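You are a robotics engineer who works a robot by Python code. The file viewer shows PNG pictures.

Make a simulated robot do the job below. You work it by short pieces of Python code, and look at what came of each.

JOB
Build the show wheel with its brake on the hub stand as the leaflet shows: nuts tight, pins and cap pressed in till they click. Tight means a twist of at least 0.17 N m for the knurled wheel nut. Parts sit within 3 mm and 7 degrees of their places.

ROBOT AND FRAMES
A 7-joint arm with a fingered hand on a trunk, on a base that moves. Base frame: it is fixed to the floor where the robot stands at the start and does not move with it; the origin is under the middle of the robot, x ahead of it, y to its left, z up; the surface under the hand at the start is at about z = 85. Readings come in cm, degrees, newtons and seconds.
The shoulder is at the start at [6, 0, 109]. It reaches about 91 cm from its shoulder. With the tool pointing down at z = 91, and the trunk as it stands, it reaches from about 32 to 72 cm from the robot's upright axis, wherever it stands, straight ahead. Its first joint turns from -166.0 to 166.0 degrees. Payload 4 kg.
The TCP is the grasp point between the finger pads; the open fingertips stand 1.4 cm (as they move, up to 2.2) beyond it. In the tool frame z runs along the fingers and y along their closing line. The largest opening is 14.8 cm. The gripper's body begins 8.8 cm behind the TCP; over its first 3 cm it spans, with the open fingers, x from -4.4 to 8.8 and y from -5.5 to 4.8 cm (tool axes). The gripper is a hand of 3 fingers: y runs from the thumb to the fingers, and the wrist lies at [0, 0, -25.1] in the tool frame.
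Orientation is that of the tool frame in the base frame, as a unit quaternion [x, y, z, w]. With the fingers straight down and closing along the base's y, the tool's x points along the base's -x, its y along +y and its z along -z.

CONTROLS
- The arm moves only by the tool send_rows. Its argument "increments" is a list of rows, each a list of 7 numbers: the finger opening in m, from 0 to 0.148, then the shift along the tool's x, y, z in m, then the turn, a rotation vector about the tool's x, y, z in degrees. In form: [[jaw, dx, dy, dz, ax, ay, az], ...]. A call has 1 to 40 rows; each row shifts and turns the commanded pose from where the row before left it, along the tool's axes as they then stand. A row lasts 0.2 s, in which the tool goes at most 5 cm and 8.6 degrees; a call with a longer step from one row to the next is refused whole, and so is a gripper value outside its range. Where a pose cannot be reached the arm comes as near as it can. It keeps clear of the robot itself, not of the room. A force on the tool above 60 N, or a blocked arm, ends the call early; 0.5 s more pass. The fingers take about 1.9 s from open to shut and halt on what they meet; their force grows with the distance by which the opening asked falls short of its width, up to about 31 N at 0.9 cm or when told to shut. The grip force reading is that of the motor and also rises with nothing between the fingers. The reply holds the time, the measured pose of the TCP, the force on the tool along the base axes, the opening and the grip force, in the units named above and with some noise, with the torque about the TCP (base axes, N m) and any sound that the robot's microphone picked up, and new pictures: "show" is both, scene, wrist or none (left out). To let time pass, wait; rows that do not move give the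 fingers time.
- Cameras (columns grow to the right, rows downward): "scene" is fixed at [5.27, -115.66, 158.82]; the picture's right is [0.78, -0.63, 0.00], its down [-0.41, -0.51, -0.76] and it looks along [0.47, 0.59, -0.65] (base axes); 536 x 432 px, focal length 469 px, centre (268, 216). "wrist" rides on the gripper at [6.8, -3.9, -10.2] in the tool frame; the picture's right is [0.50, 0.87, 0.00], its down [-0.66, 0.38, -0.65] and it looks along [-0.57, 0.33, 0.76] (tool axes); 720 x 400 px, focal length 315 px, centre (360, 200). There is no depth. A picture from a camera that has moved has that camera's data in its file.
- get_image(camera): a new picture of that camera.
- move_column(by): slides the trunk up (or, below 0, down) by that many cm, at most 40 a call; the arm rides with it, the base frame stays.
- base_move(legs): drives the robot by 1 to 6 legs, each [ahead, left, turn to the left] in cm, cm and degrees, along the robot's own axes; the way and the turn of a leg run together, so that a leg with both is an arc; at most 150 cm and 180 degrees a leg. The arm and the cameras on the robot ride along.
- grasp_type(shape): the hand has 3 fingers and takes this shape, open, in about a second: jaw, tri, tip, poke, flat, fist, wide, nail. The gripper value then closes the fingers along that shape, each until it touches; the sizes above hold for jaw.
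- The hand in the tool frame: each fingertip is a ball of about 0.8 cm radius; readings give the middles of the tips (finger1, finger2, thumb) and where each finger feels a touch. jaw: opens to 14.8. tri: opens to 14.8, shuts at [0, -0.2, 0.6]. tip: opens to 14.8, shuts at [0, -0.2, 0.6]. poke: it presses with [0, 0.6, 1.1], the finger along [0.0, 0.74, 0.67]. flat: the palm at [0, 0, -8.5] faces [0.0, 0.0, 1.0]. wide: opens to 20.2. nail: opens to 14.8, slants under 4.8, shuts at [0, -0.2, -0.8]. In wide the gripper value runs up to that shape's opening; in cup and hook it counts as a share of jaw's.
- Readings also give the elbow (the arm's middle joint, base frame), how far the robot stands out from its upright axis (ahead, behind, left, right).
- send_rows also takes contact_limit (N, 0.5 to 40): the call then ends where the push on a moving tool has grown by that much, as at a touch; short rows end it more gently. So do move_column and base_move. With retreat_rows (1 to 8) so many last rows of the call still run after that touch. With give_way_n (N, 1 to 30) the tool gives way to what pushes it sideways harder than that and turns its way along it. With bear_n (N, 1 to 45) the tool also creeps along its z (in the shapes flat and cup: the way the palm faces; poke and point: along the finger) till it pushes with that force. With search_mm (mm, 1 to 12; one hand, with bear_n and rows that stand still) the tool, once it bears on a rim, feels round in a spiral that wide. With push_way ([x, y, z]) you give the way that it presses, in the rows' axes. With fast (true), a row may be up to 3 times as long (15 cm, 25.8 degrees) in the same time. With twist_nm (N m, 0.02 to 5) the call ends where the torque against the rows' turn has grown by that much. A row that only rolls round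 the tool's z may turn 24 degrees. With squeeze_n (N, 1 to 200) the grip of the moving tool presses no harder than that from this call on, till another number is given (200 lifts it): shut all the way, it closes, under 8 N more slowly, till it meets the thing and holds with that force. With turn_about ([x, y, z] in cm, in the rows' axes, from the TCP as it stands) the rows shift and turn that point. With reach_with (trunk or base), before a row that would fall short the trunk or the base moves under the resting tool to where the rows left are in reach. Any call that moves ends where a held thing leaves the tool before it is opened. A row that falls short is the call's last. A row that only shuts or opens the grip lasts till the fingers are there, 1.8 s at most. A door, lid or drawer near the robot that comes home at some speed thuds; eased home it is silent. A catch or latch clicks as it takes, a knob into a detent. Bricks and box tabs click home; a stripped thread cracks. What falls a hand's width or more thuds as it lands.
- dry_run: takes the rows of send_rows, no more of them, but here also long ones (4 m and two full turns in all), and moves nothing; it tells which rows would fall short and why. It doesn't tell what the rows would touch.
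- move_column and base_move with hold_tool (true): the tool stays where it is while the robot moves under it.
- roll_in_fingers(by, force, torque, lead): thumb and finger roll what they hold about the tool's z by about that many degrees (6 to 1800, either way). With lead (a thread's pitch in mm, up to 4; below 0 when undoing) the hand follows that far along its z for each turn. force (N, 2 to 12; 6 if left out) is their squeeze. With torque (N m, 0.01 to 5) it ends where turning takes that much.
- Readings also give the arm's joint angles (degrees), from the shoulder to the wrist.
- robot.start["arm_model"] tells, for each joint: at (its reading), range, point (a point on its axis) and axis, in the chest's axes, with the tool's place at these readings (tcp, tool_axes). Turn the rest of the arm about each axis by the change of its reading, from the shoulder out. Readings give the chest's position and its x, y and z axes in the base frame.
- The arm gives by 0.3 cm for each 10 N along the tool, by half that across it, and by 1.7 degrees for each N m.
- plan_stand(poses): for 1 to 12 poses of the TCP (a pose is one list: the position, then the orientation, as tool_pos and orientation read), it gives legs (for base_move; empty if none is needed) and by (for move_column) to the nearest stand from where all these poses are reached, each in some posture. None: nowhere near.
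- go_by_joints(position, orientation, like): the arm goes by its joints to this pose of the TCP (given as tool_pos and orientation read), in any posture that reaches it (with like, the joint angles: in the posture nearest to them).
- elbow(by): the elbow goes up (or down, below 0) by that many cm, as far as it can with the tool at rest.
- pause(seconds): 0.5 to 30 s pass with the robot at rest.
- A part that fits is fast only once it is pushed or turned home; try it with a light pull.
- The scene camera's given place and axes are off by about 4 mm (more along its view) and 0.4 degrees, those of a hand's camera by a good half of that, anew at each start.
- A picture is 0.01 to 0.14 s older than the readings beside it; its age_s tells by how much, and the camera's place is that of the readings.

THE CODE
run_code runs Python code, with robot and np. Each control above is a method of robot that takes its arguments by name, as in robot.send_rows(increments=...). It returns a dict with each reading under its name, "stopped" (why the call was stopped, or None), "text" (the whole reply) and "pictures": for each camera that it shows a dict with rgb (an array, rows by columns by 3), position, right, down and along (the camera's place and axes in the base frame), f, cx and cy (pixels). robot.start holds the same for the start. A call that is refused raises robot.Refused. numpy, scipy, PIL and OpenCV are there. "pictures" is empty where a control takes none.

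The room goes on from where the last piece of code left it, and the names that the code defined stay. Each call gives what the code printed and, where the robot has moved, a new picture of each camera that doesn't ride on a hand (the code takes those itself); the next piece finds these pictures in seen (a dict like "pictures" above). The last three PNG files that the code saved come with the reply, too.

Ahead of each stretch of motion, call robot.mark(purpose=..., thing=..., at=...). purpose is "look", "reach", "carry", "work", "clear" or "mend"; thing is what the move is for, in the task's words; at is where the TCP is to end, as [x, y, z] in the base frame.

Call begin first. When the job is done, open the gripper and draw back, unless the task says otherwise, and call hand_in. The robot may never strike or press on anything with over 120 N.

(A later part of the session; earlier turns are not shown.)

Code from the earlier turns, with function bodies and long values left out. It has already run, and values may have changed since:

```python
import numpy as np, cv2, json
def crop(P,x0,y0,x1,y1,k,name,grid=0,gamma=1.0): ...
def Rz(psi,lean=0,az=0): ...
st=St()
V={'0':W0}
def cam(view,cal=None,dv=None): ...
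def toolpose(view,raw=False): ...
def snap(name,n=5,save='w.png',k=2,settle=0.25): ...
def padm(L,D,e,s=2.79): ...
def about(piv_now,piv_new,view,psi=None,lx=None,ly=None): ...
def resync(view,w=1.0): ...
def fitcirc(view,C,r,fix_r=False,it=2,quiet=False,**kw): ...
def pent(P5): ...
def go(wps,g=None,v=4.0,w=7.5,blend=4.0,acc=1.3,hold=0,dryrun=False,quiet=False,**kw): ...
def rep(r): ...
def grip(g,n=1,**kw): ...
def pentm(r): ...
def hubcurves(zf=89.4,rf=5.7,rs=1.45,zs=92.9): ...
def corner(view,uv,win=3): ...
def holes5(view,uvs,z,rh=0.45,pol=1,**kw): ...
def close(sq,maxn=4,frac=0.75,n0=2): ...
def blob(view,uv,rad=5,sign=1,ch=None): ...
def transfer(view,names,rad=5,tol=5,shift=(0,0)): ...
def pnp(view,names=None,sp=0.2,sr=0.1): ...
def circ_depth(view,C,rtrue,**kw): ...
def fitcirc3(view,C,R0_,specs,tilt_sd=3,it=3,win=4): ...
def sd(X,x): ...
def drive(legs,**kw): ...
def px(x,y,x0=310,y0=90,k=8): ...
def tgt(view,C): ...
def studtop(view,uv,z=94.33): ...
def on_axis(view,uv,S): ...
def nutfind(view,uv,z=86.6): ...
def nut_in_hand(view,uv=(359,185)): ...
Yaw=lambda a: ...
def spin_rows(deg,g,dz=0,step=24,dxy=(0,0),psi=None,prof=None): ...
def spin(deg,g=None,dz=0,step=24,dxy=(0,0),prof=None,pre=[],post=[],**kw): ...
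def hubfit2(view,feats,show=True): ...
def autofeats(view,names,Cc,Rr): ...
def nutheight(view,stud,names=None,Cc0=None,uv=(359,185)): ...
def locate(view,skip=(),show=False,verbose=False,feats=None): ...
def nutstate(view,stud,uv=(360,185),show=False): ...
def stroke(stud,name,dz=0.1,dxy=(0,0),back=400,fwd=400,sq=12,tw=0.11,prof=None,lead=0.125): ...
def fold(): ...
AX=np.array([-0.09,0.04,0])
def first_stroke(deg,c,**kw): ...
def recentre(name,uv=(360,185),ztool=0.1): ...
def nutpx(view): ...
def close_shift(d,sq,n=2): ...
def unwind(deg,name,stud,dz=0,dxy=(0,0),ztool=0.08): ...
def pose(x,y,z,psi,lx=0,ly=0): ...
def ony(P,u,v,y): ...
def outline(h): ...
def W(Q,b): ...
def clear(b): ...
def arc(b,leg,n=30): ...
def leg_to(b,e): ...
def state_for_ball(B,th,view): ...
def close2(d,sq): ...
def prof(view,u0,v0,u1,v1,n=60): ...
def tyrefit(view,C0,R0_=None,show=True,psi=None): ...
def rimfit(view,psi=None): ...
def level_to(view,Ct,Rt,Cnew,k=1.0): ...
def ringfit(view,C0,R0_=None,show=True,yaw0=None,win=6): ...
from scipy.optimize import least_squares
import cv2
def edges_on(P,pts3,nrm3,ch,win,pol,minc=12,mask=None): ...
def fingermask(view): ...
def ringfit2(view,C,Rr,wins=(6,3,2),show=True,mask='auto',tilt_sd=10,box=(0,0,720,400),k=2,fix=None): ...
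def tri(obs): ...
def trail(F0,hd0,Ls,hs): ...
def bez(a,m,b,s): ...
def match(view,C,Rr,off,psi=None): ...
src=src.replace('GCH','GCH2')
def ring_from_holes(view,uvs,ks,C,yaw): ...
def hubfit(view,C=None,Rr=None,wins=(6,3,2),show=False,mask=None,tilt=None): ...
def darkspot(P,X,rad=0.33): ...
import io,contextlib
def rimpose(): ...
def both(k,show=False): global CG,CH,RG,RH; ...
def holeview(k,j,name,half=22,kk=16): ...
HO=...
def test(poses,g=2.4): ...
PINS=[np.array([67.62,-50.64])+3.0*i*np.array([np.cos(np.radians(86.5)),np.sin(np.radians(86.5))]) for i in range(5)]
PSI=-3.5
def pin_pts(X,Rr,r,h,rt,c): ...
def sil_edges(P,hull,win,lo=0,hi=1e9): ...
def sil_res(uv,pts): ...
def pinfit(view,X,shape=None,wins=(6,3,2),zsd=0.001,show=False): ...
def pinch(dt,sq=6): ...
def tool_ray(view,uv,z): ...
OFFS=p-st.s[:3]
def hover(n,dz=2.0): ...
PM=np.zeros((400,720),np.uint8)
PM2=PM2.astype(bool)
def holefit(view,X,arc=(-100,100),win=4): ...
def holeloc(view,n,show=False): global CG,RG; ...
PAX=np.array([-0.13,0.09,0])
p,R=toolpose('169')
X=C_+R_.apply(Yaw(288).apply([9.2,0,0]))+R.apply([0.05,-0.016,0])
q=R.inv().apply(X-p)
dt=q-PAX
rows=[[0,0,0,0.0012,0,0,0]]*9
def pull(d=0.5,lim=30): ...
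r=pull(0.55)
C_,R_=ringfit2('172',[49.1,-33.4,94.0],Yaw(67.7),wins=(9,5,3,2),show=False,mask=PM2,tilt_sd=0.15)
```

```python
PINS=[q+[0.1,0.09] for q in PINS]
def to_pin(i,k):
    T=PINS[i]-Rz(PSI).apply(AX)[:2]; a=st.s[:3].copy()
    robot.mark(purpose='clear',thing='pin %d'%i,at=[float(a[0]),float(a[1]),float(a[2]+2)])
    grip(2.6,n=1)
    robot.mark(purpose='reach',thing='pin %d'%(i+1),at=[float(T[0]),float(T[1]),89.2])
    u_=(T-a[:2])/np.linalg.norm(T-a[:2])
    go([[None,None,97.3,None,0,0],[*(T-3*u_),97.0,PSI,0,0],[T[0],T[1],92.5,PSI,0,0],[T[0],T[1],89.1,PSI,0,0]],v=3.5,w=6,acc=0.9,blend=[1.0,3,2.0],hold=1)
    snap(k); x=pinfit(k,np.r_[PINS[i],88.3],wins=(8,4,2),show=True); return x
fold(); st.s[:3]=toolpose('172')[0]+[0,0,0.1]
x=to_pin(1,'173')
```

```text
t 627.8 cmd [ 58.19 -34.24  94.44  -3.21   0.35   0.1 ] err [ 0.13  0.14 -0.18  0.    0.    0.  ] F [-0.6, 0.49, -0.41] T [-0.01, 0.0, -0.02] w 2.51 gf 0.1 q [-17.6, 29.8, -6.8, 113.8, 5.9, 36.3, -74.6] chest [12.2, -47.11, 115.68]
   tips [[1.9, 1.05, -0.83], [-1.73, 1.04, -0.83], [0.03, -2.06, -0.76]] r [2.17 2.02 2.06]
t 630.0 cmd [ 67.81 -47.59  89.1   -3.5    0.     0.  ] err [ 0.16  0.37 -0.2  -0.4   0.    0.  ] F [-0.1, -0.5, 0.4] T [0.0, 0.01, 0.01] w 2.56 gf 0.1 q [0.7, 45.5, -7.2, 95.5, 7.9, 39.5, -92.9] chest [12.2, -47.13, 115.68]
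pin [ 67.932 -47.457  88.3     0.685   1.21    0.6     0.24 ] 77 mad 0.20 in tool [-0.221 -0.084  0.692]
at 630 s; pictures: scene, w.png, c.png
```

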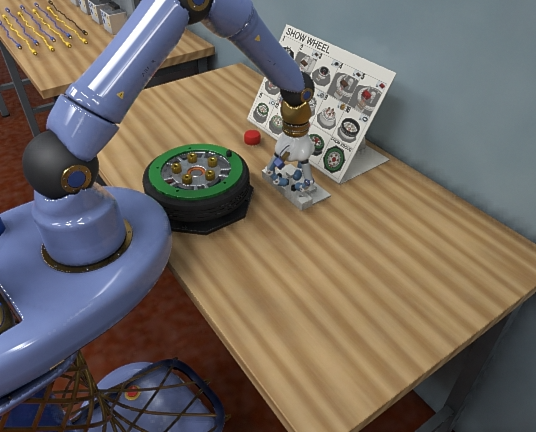

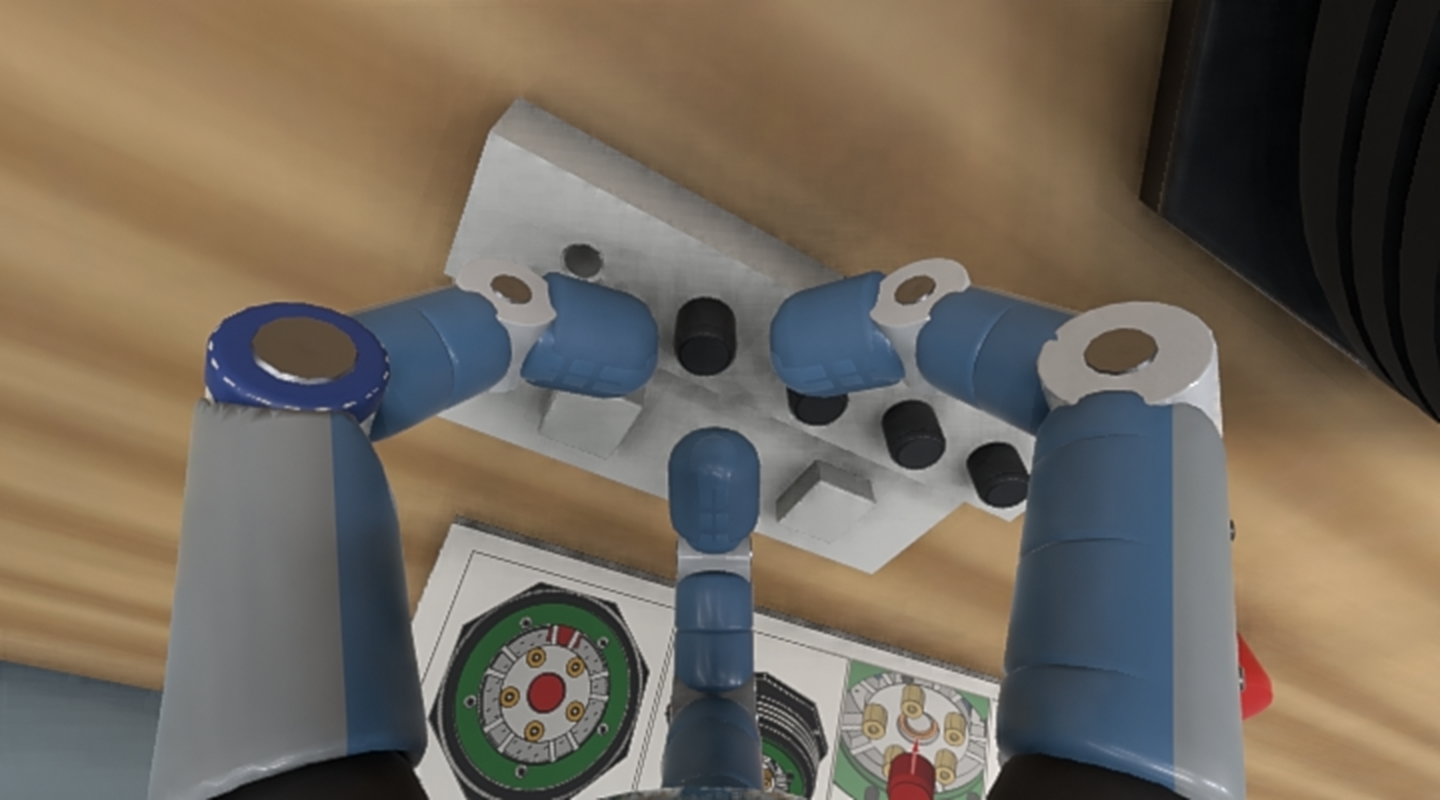

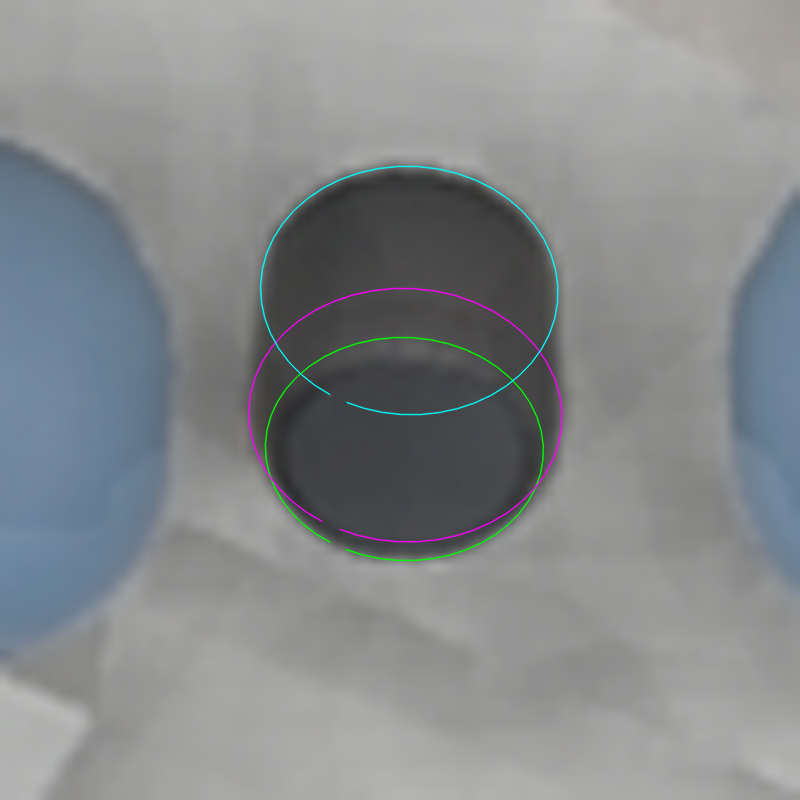

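```python
def pin_depth(view,i,z=88.3,js=None):
    P=cam(view); D=np.array([np.cos(np.radians(86.5)),np.sin(np.radians(86.5)),0])
    with contextlib.redirect_stdout(io.StringIO()): x=pinfit(view,np.r_[PINS[i],z],wins=(8,4,2))[:3]
    sc=[]
    for j in js:
        X=x+3.0*(j-i)*D
        try:
            if j>i:
                with contextlib.redirect_stdout(io.StringIO()): Y=pinfit(view,X,wins=(5,3,2))[:3]
            else:
                Y=darkspot(P,X-[0,0,1.21],rad=0.44)
                if Y is None: continue
        except Exception as e: continue
        # scale k about the camera so that the spacing is right
        c=P['position']; f=lambda k:np.linalg.norm((k*(x-c))[:2]-((Y-c)*((k*(x[2]-c[2])-(1.21 if j<i else 0))/(Y[2]-c[2])))[:2])-3.0*abs(j-i)
        k=least_squares(lambda k:[f(k[0])],[1.0]).x[0]; sc.append((k,abs(j-i)))
    k=np.average([a for a,b in sc],weights=[b*b for a,b in sc]) if sc else 1.0
    X=P['position']+k*(x-P['position']); p,R=toolpose(view); print('scales',np.round(sc,4).tolist(),'pin',np.round(X,3),'in tool',np.round(R.inv().apply(X-p),3)); return X
X=pin_depth('165',0,88.4,[1,2]); X=pin_depth('164',0,js=[2,3]); X=pin_depth('173',1,js=[0,3,4])
```

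```text
scales [[0.9972, 1.0], [0.9958, 2.0]] pin [ 67.751 -50.573  88.436] in tool [-0.229  0.095 -1.171]
scales [[0.9864, 2.0], [0.9889, 3.0]] pin [ 67.655 -50.581  88.433] in tool [-0.002  0.122  0.878]
scales [[0.9844, 1.0], [0.9887, 2.0], [0.9902, 3.0]] pin [ 67.852 -47.493  88.416] in tool [-0.144 -0.125  0.576]
at 630 s; pictures: none, as the robot has not moved
```

```python
GT=np.array([-0.11,0.07,-1.17])
def take_pin(i,X,k0,k1,js):
    p,R=toolpose(k0); s=about(p+R.apply(GT),X,k0); s1=s.copy(); s1[2]+=1.1
    robot.mark(purpose='reach',thing='pin %d'%(i+1),at=[float(v) for v in s[:3]])
    go([list(s1),list(s)],v=0.6,acc=0.2,blend=0.4,contact_limit=4,hold=1)
    snap(k1); p,R=toolpose(k1); X=pin_depth(k1,i,X[2],js); dt=R.inv().apply(X-p)-GT; print('dt',dt)
    if np.abs(dt).max()>0.4: print('too far'); return
    r=pinch(dt)
take_pin(1,X,'173','174',[0,2,3])
snap('175'); crop(V['175'],290,120,430,250,9,'c.png',grid=10,gamma=0.6)
```

```text
t 631.5 cmd [ 67.83 -47.79  87.35  -3.5    0.     0.  ] err [ 0.01  0.18 -0.06 -0.4   0.11 -0.  ] F [0.1, 0.5, 0.1] T [0.0, 0.0, 0.02] w 2.56 gf 0.1 q [1.4, 47.6, -6.7, 95.2, 7.9, 37.7, -93.3] chest [12.19, -47.11, 115.68]
scales [[1.0038, 1.0], [1.0033, 2.0]] pin [ 67.957 -47.577  88.385] in tool [-0.096  0.173 -1.126]
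dt [0.014 0.103 0.044]
t 632.7 cmd [ 67.82 -47.69  87.31  -3.5    0.     0.  ] err [ 0.15  0.13 -0.03 -0.4   0.11 -0.  ] F [0.4, 0.0, 0.2] T [0.02, 0.0, -0.03] w 1.22 gf 5.8 q [1.2, 47.7, -6.7, 95.2, 7.9, 37.6, -93.2] chest [12.21, -47.12, 115.68]
    {'touch': [[0.64, 0.34, -0.91], [-0.61, 0.38, -0.93], [0.05, -0.67, -0.86]]}
   tips [[1.12, 0.68, -0.94], [-1.2, 0.63, -0.86], [-0.02, -1.44, -0.89]]
at 633 s; pictures: scene, w.png, c.png
```

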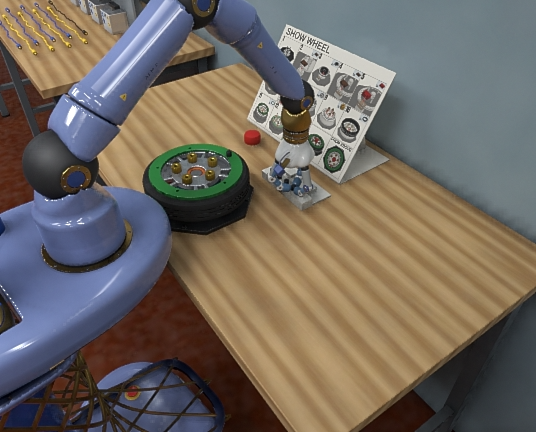

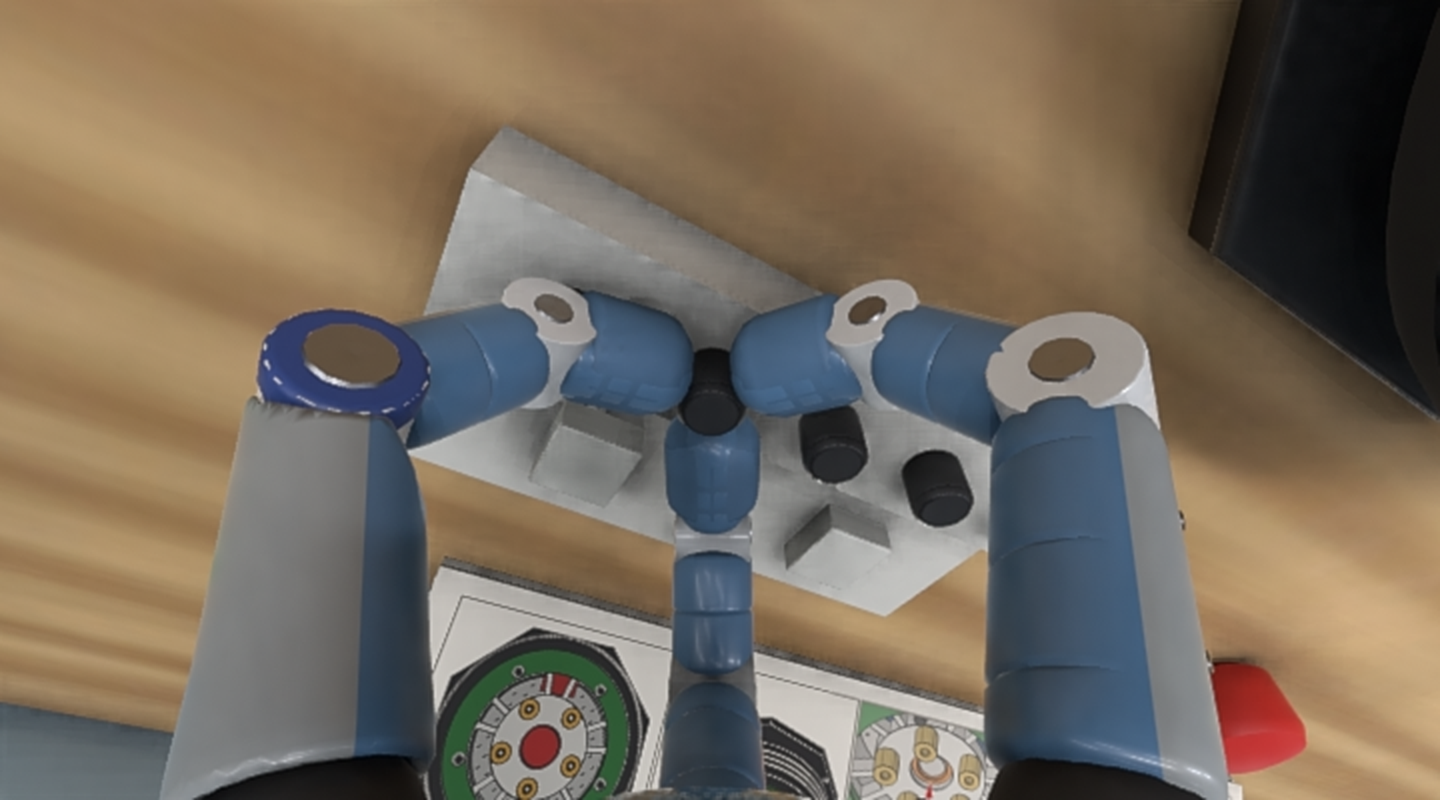

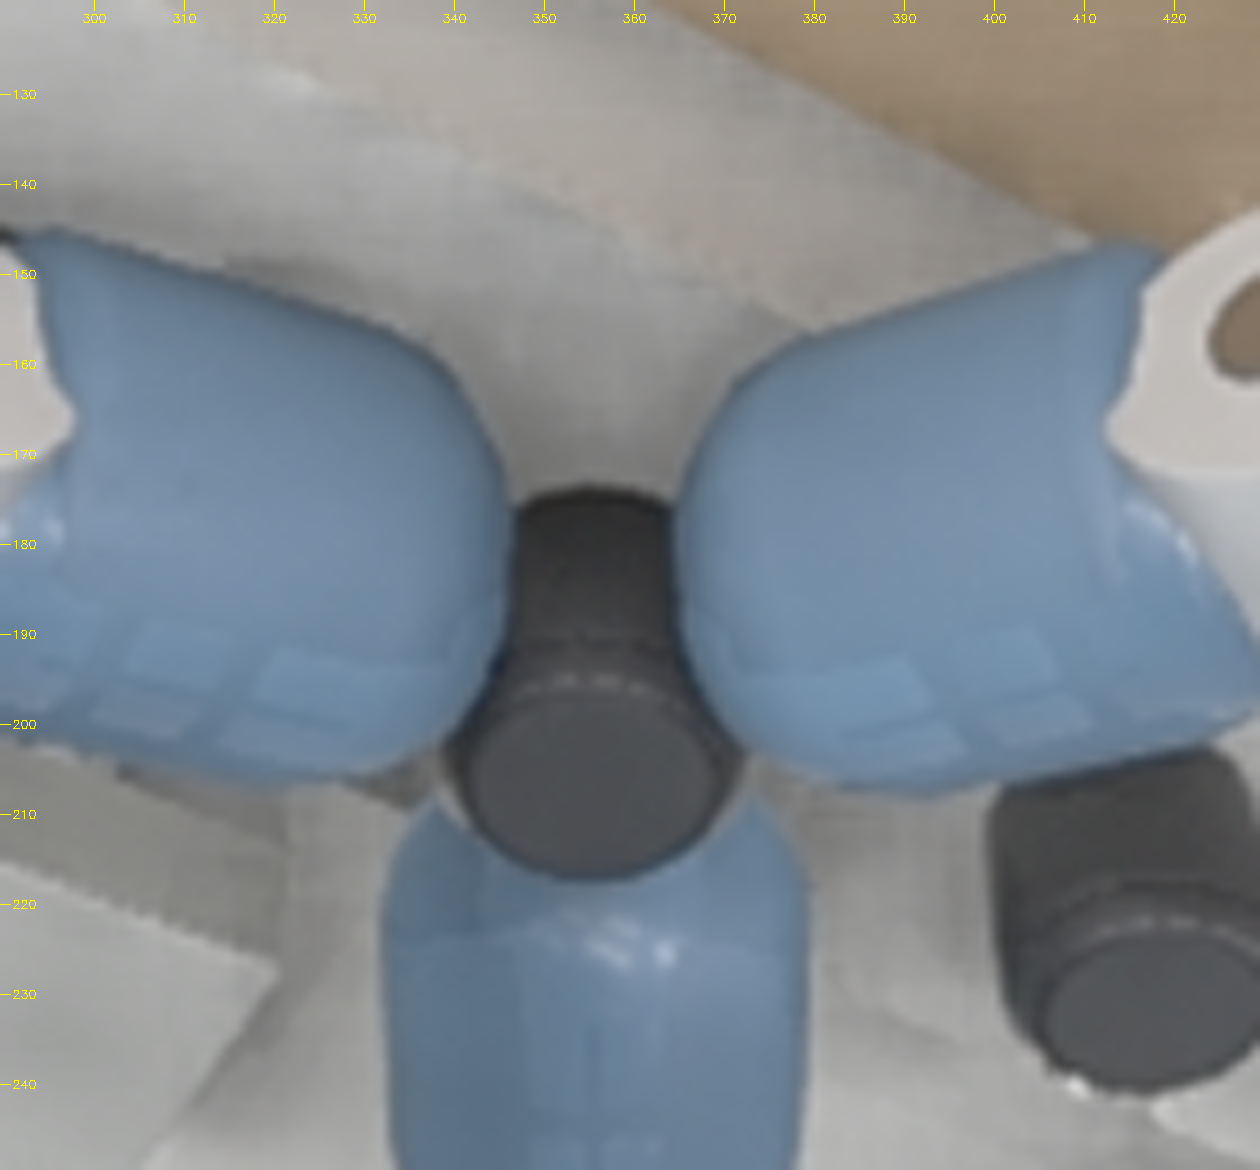

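```python
def carry_pin(i,n,k):
    p,R=toolpose(robot.get_image(camera='wrist')['pictures']['wrist']); off=np.clip(p-st.s[:3],-0.3,0.3)*0.7
    h=HO[n]+[0.03,-0.02,1.95]-Rz(PSI).apply([-0.13,0.09,0])-off; a=st.s[:3].copy(); u_=(h[:2]-a[:2])/np.linalg.norm(h[:2]-a[:2])
    robot.mark(purpose='carry',thing='pin %d'%(i+1),at=[float(v) for v in h])
    go([[None,None,89.4,None,None,None]],v=0.9,acc=0.45,quiet=True) if False else None
    go([[None,None,92.5,None,None,None],[*(a[:2]+5*u_),98.3,None,None,None],[h[0],h[1],98.6,None,None,None],[h[0],h[1],h[2],None,None,None]],v=3.4,acc=0.5,blend=[2.2,3.5,1.4],hold=1)
    snap(k); crop(V[k],310,125,410,225,11,'c2.png',grid=10,gamma=0.6)
carry_pin(1,'B','176')
X=holeloc('176','B',show=True)
```

```text
t 637.0 cmd [ 41.95 -27.55  96.14  -3.5    0.     0.  ] err [ 0.07  0.28 -0.2  -0.4  -0.11  0.  ] F [1.2, -0.4, -0.3] T [-0.03, 0.01, -0.05] w 1.21 gf 6.1 q [-33.0, 14.4, 0.7, 136.3, -0.2, 29.5, -47.1] chest [12.19, -47.11, 115.68]
    {'touch': [[0.62, 0.23, -0.9], [-0.7, 0.32, -0.9], [-0.03, -0.86, -0.94]]}
ring [ 48.996 -33.264  93.873] yaw 69.77 lean [-1.09  0.93] n [41, 12, 18] mad 0.67 in tool [-7.37  -5.403  1.992] n tool [1.26 0.76] sd [0.009 0.009 0.019 0.142 0.145 0.177]
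Traceback (most recent call last):
  File "code252", line 9, in <module>
    X=holeloc('176','B',show=True)
  File "code244", line 15, in holeloc
    X=C_+R_.apply(Yaw(72*k).apply([9.2,0,0])); X2,m=holefit(view,X)
                                                    ~~~~~~~^^^^^^^^
  File "code244", line 9, in holefit
    s=least_squares(lambda x:np.r_[(np.hypot(Q[:,0]-x[0],Q[:,1]-x[1])-x[2])/0.02,(x[2]-0.355)/0.005],[X[0],X[1],0.355],loss='soft_l1'); X[:2]=s.x[:2]
  File "code244", line 9, in <lambda>
    s=least_squares(lambda x:np.r_[(np.hypot(Q[:,0]-x[0],Q[:,1]-x[1])-x[2])/0.02,(x[2]-0.355)/0.005],[X[0],X[1],0.355],loss='soft_l1'); X[:2]=s.x[:2]
                                             ~^^^^^
IndexError: too many indices for array: array is 1-dimensional, but 2 were indexed
at 637 s; pictures: scene, w.png, c2.png, c.png
```

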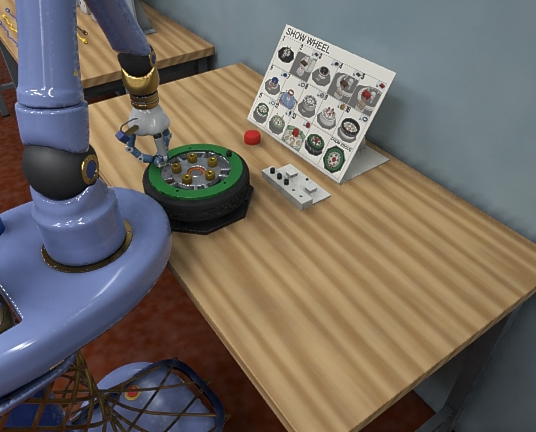

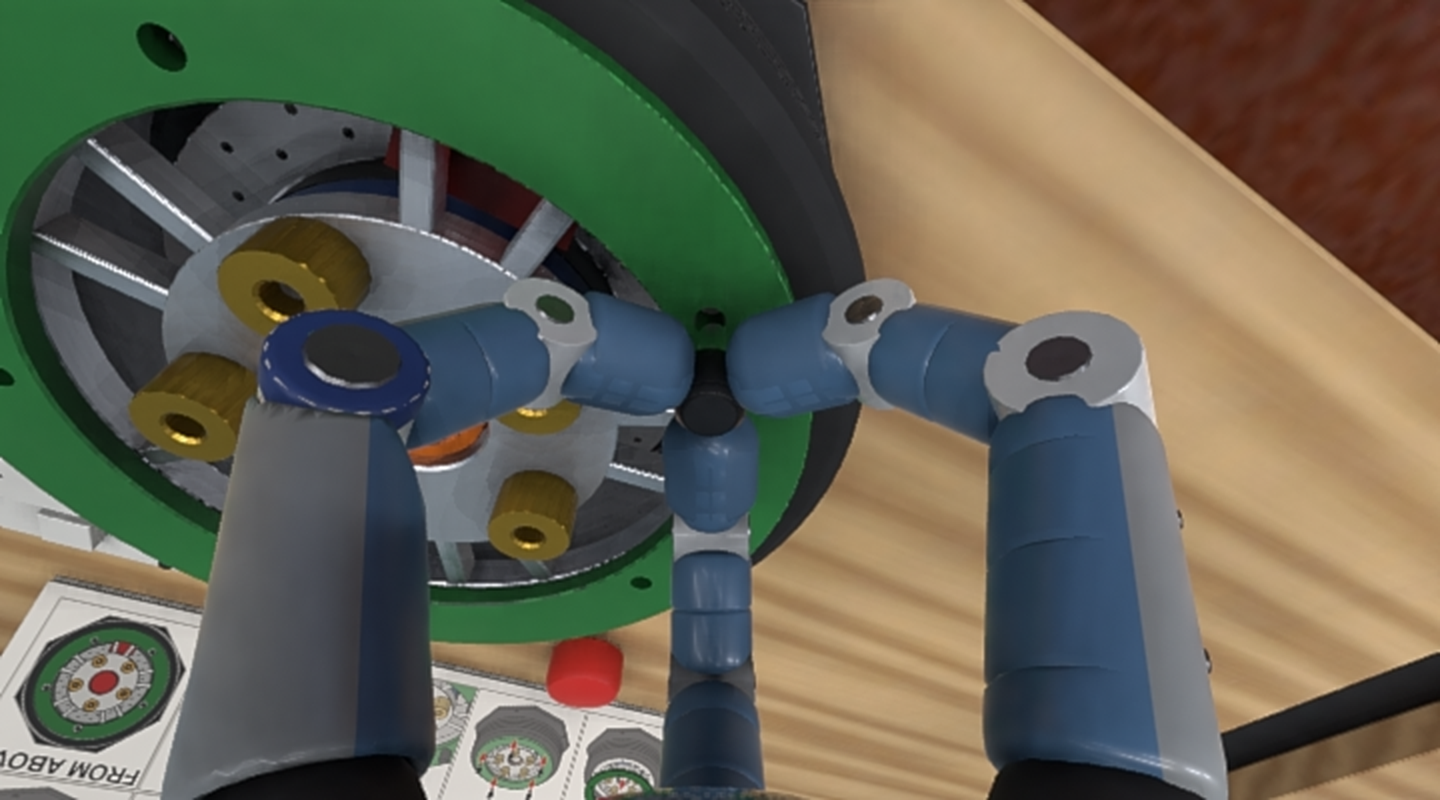

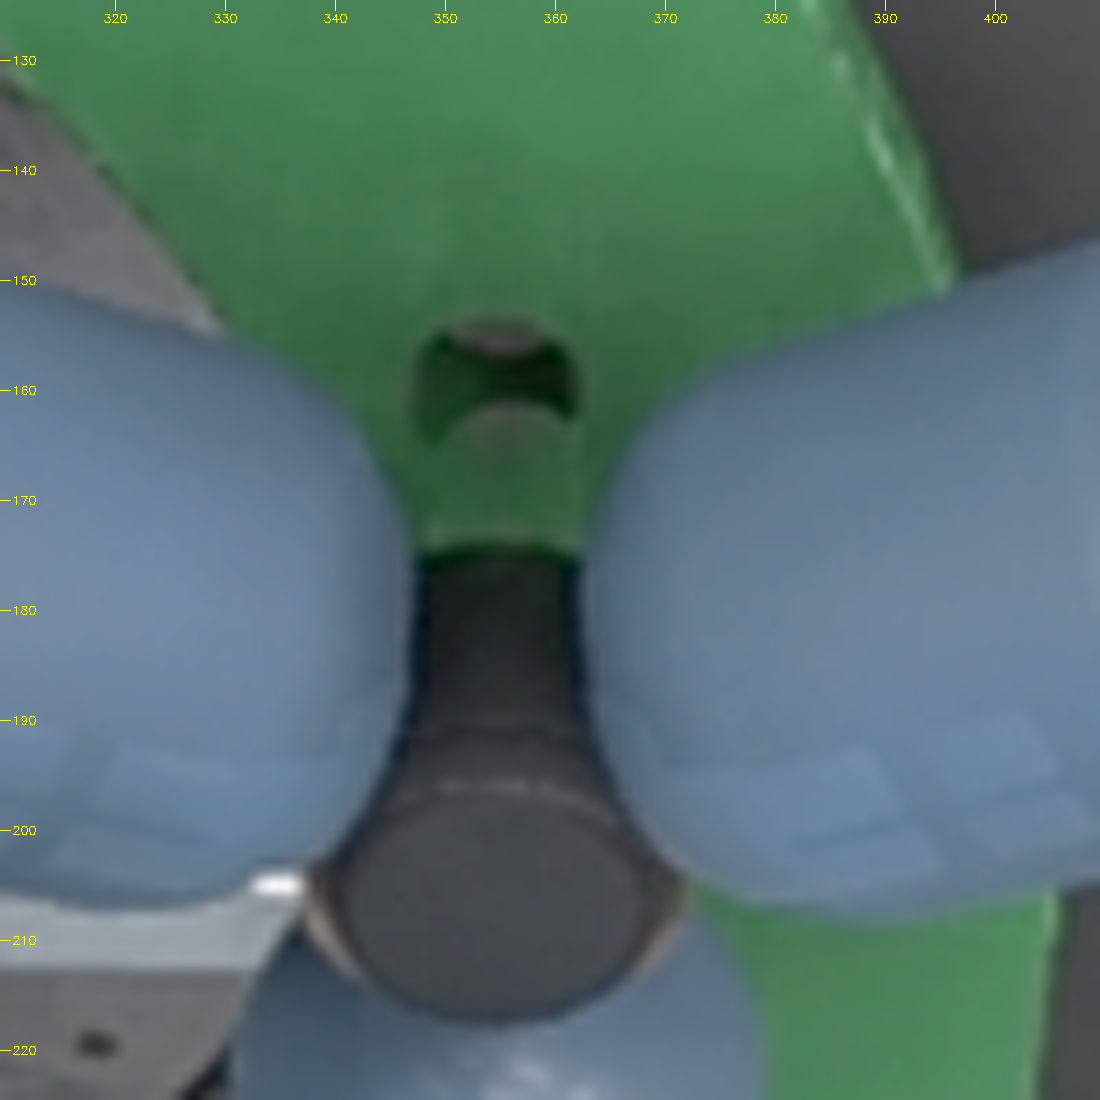

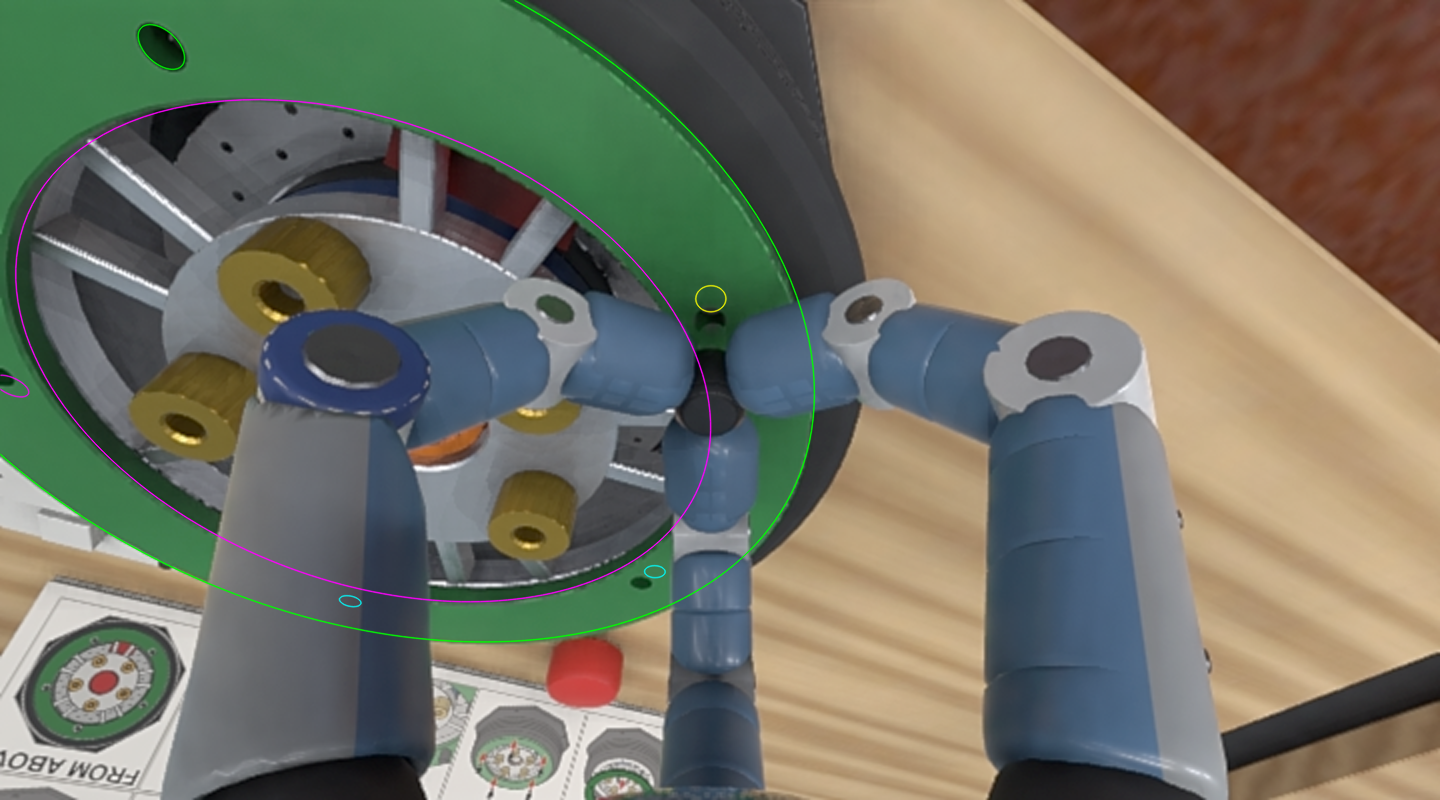

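```python
src=src.replace("uv,i=edges_on(P,C+Rr.apply(11.03*e),Rr.apply(e),GCH2,win,-1,mask=mask); obs.append((uv,np.zeros(3),11.03,1.0))",
 "eo=e[(e[:,:2]@cl[:2])<10.0]; uv,i=edges_on(P,C+Rr.apply(11.03*eo),Rr.apply(eo),GCH2,win,-1,mask=mask); obs.append((uv,np.zeros(3),11.03,1.0))").replace("8.27,0.3)","8.3,0.15)"); exec(src)
cv=PM.copy(); cv2.fillPoly(cv,[np.array([(395,207),(490,200),(490,400),(395,400)],np.int32)],0); cv2.fillPoly(cv,[np.array([(222,222),(326,215),(332,400),(222,400)],np.int32)],0); PM2=cv.astype(bool)
CG,RG=ring_from_holes('176',np.array([[80.5,23.5],[320.5,291.2],[354.6,160]]),[2,0,1],[49.05,-33.38,94.05],67.7)
def holeloc(view,n,show=False,C0=None,R0=None,wins=(9,5,3,2)):
    k='CBAED'.index(n); p,R=toolpose(view)
    C_,R_=ringfit2(view,[49.08,-33.38,94.08] if C0 is None else C0,R0 or Yaw(67.6),wins=wins,show=show,mask=PM2,tilt_sd=0.3)
    X=C_+R_.apply(Yaw(72*k).apply([9.2,0,0])); print('hole',n,'model in tool',np.round(R.inv().apply(X-p),3))
    try:
        X2,m=holefit(view,X); print('   seen',np.round(R.inv().apply(X2-p),3),m); return X2
    except Exception as e: print('   not seen'); return X
X=holeloc('176','B',show=True,C0=CG,R0=RG,wins=(4,3,2))
print('pin top',tool_ray('176',(354.8,206.4),-1.19),'tip centre',tool_ray('176',(355.9,161.3),1.56)-0.3*np.array([0.866,-0.5,0]))
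print('pin1: top',tool_ray('168',(356.8,206.0),-1.19),'tip centre',tool_ray('168',(357.1,160.0),1.58)-0.3*np.array([0.866,-0.5,0]))
```

```text
ring [ 49.043 -33.395  94.094] yaw 67.38 lean [0.13 0.04] n [46, 24, 16, 18] mad 0.40 in tool [-7.426 -5.531  1.77 ] n tool [-0.01 -0.05] sd [0.008 0.007 0.008 0.036 0.047 0.059]
hole B model in tool [-0.062 -0.016  1.764]
   seen [-0.055 -0.075  1.764] 21
pin top [-0.153  0.018 -1.19 ] tip centre [-0.204  0.071  1.56 ]
pin1: top [-0.096  0.075 -1.19 ] tip centre [-0.128  0.089  1.58 ]
at 637 s; pictures: c.png
```

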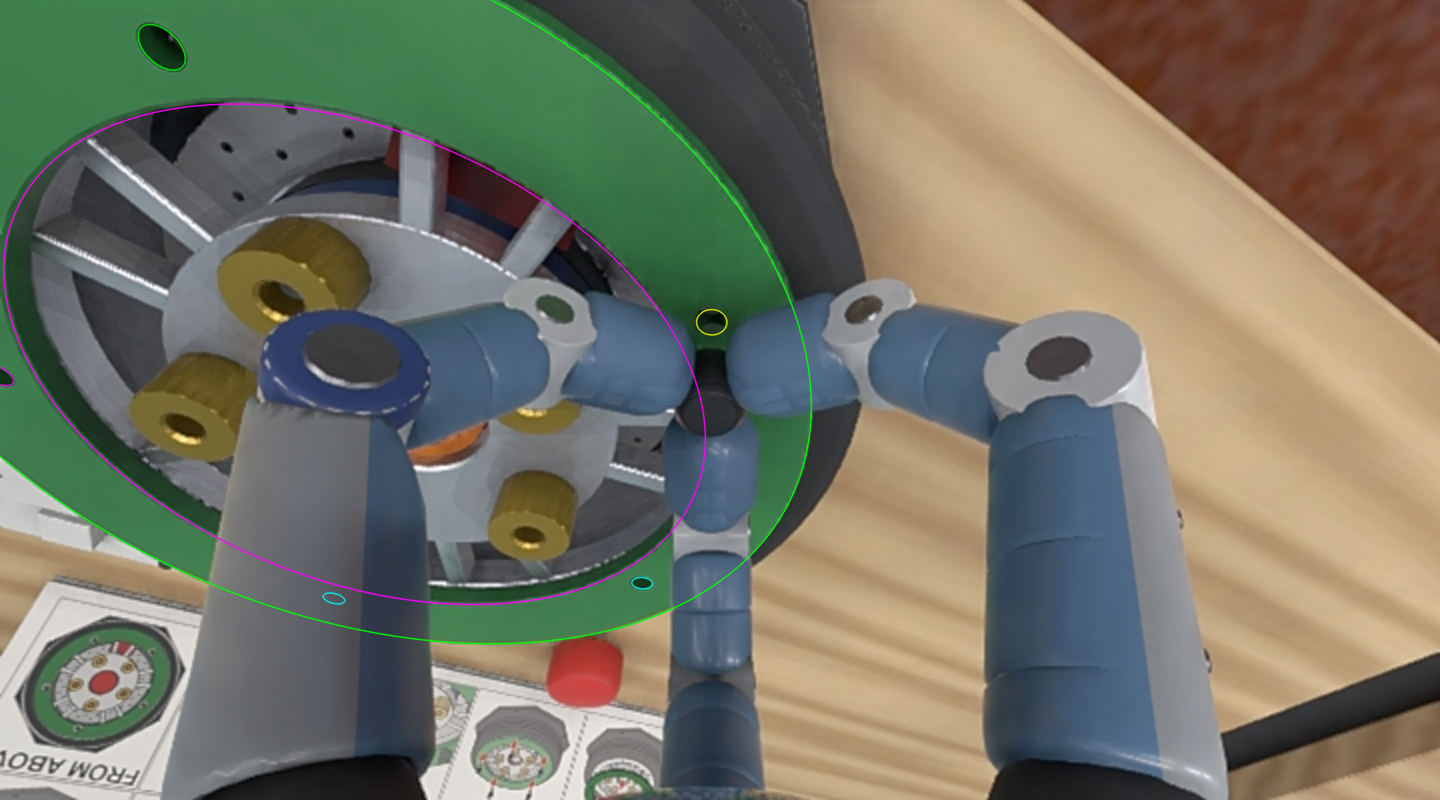

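```python
def insert(i,n,X,tip,k0,k1):
    p,R=toolpose(k0); q=R.inv().apply(X-p); dt=q-tip; gap=dt[2]; print('dt',dt)
    robot.mark(purpose='work',thing='pin %d'%(i+1),at=[float(v) for v in X])
    dz=max(gap-0.15,0); rows=[[0,dt[0]*0.6/100,dt[1]*0.6/100,dz*0.5/100,0,0,0],[0,dt[0]*0.4/100,dt[1]*0.4/100,dz*0.5/100,0,0,0]]+[[0,0,0,0.001,0,0,0]]*3
    rest=q[2]-0.5-dz-0.3; m=int(np.ceil(rest/0.22)); rows+=[[0,0,0,rest/m/100,0,0,0]]*m
    r=robot.send_rows(increments=rows,contact_limit=4); st.last=r; rep(r)
    snap(k1); crop(V[k1],310,125,410,225,11,'c2.png',grid=10,gamma=0.6); st.s[:3]=toolpose(k1)[0]
    return holeloc(k1,n)
X=insert(1,'B',X,np.array([-0.2,0.07,1.56]),'176','177')
```

```text
dt [ 0.145 -0.145  0.204]
t 639.4 cmd [ 41.95 -27.55  96.14  -3.5    0.     0.  ] err [ 0.08  0.13 -1.24 -0.4   0.    0.  ] F [0.5, 1.1, 2.2] T [0.02, 0.0, 0.0] w 1.2 gf 6.1 q [-35.8, 15.8, -2.5, 137.1, 1.6, 27.2, -49.1] chest [12.19, -47.11, 115.68]
    {'touch': [[0.6, 0.17, -0.94], [-0.57, 0.25, -0.84], [0.01, -0.71, -0.94]]}
ring [ 49.048 -33.377  94.096] yaw 67.41 lean [0.1  0.09] n [48, 17, 16, 18] mad 0.47 in tool [-7.541 -5.305  0.743] n tool [-0.    0.01] sd [0.007 0.006 0.007 0.031 0.04  0.062]
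hole B model in tool [-0.171  0.201  0.743]
   seen [-0.396  0.175  0.743] 14
at 639 s; pictures: scene, w.png, c2.png
```

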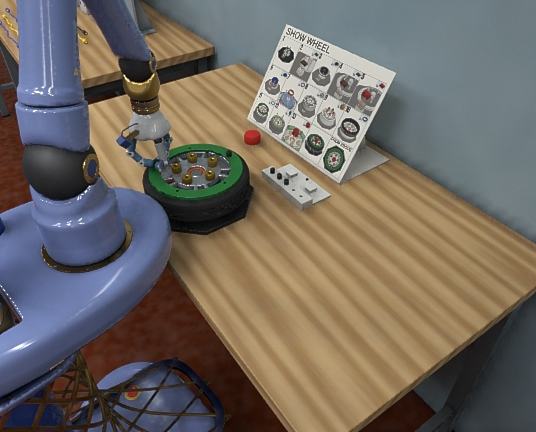

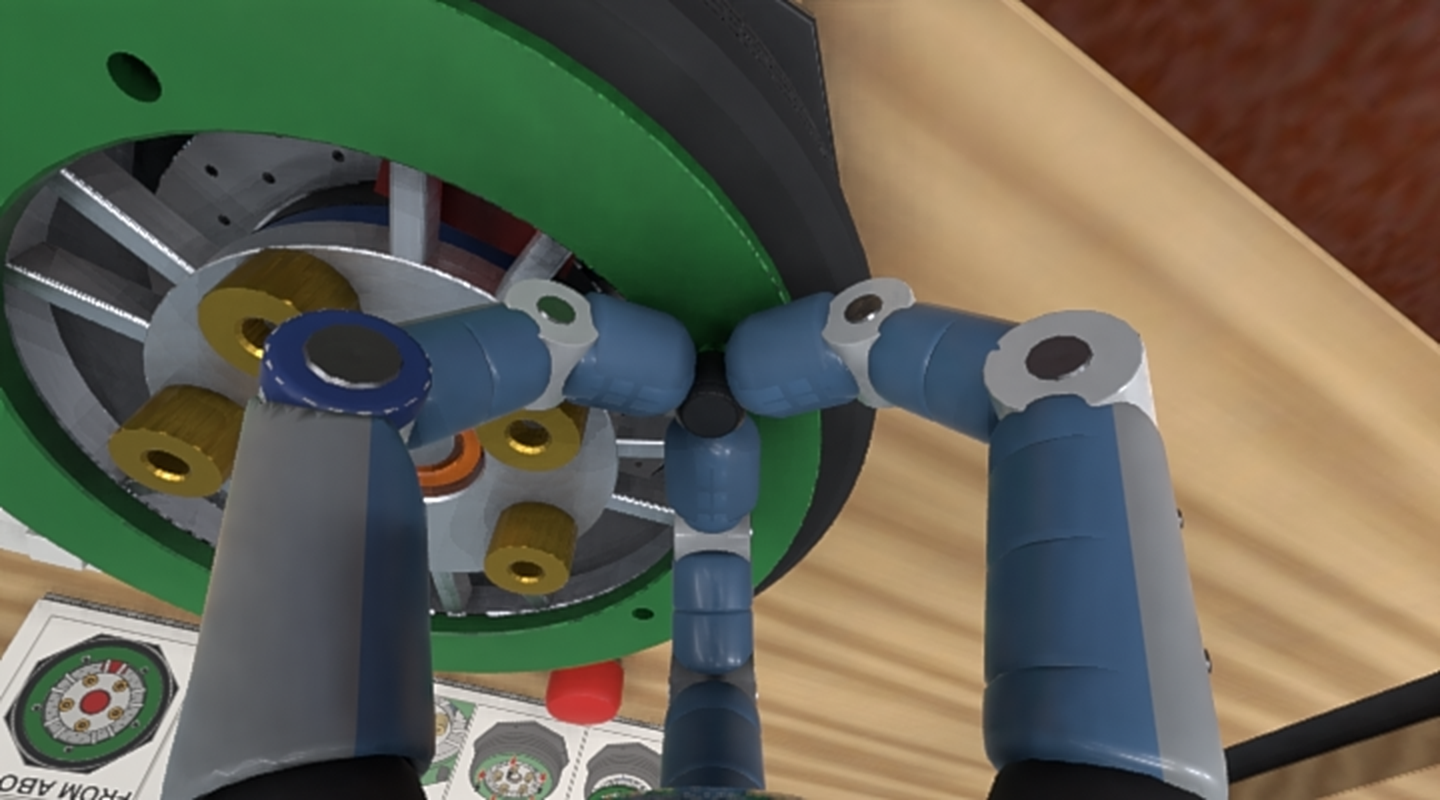

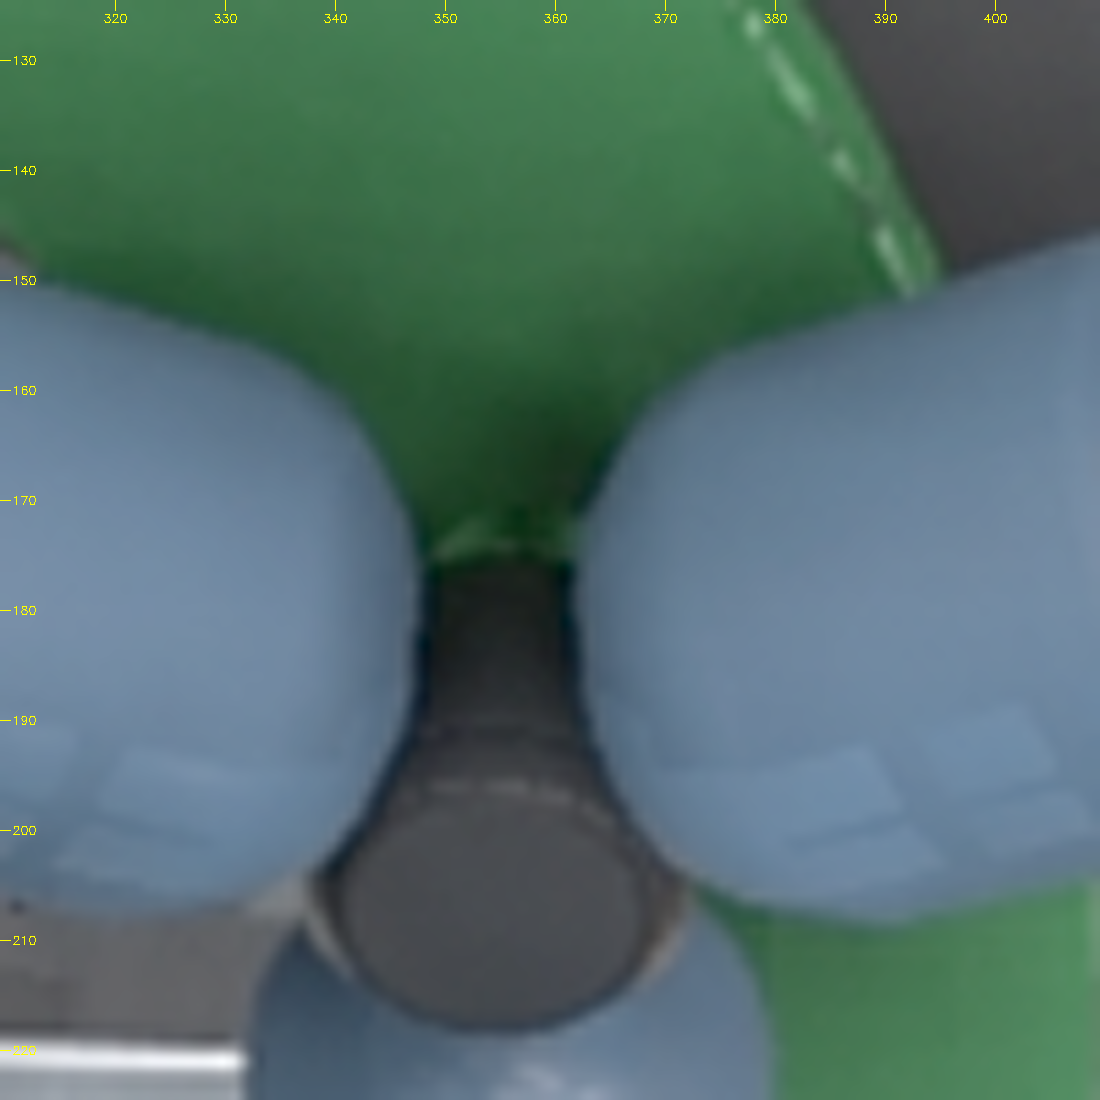

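```python
rows=[[0,0,0.0005,0.0,0,0,0],[0,0,0.0004,0.0005,0,0,0]]+[[0,0,0,0.0012,0,0,0]]*9
print(robot.dry_run(increments=rows)['text']); print(robot.start['arm_model'])
```

```text
every row is in reach
fingertips at the last pose, as now bent (base frame): [[40.8, -26.7, 94.6], [43.0, -26.8, 94.6], [41.8, -28.6, 94.6]]
{'at': [-33.84, -6.67, -71.85, 93.95, -6.33, 88.14, -127.69], 'range': [[-164.0, 164.0], [-84.0, 118.0], [-147.0, 147.0], [2.0, 147.0], [-164.0, 164.0], [-115.0, 115.0], [-172.0, 172.0]], 'point': [[6.0, 0.0, -16.17], [6.0, 0.0, 0.02], [5.03, -0.65, 10.05], [5.63, -4.43, 33.58], [13.66, -11.15, 36.88], [31.05, -24.58, 36.16], [31.05, -24.58, 29.16]], 'axis': [[0.0, 0.0, -1.0], [-0.5569, 0.8306, 0.0], [-0.0964, -0.0647, 0.9932], [0.6105, 0.7843, 0.1103], [0.7909, -0.6111, -0.0323], [0.6114, 0.7913, 0.0001], [0.0001, 0.0, -1.0]], 'slides': [False, False, False, False, False, False, False], 'tcp': [31.05, -24.58, 11.1], 'tool_axes': [[-1.0, 0.0, -0.0001], [0.0, 1.0, 0.0], [0.0001, 0.0, -1.0]]}
at 639 s; pictures: scene
```

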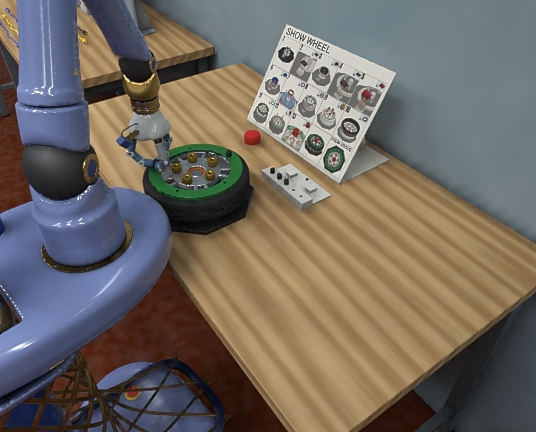

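```python
def press(n,k,lat=(0,0),m=9,lim=14):
    rows=[[0,lat[0]*0.55/100,lat[1]*0.55/100,0.0,0,0,0],[0,lat[0]*0.45/100,lat[1]*0.45/100,0.0005,0,0,0]] if np.any(lat) else []
    r=robot.send_rows(increments=rows+[[0,0,0,0.0012,0,0,0]]*m,contact_limit=lim,squeeze_n=11); st.last=r; rep(r)
    snap(k); crop(V[k],310,125,410,225,11,'c2.png',grid=10,gamma=0.6); st.s[:3]=toolpose(k)[0]
    return holeloc(k,n)
X=press('B','178',(0,0.09))
```

```text
t 641.9 cmd [ 41.88 -27.58  94.84  -3.5    0.     0.  ] err [ 0.26  0.33 -0.84 -0.4   0.    0.11] F [3.5, -2.5, 8.8] T [0.01, -0.05, 0.04] w 1.2 gf 10.4 q [-35.9, 17.6, -2.3, 137.1, 1.6, 25.4, -48.8] chest [12.17, -47.16, 115.69]
    {'touch': [[0.69, 0.25, -0.33], [-0.82, 0.25, -0.17], [-0.1, -0.83, -0.34]], 'heard': 'snap'}
ring [ 49.054 -33.34   94.165] yaw 67.32 lean [0.2 0.1] n [45, 12, 18, 18] mad 0.51 in tool [-7.539 -5.465 -0.18 ] n tool [-0.08  0.04] sd [0.008 0.006 0.007 0.032 0.039 0.063]
hole B model in tool [-0.178  0.054 -0.187]
   seen [-0.408  0.157 -0.188] 10
at 642 s; pictures: scene, w.png, c2.png
```

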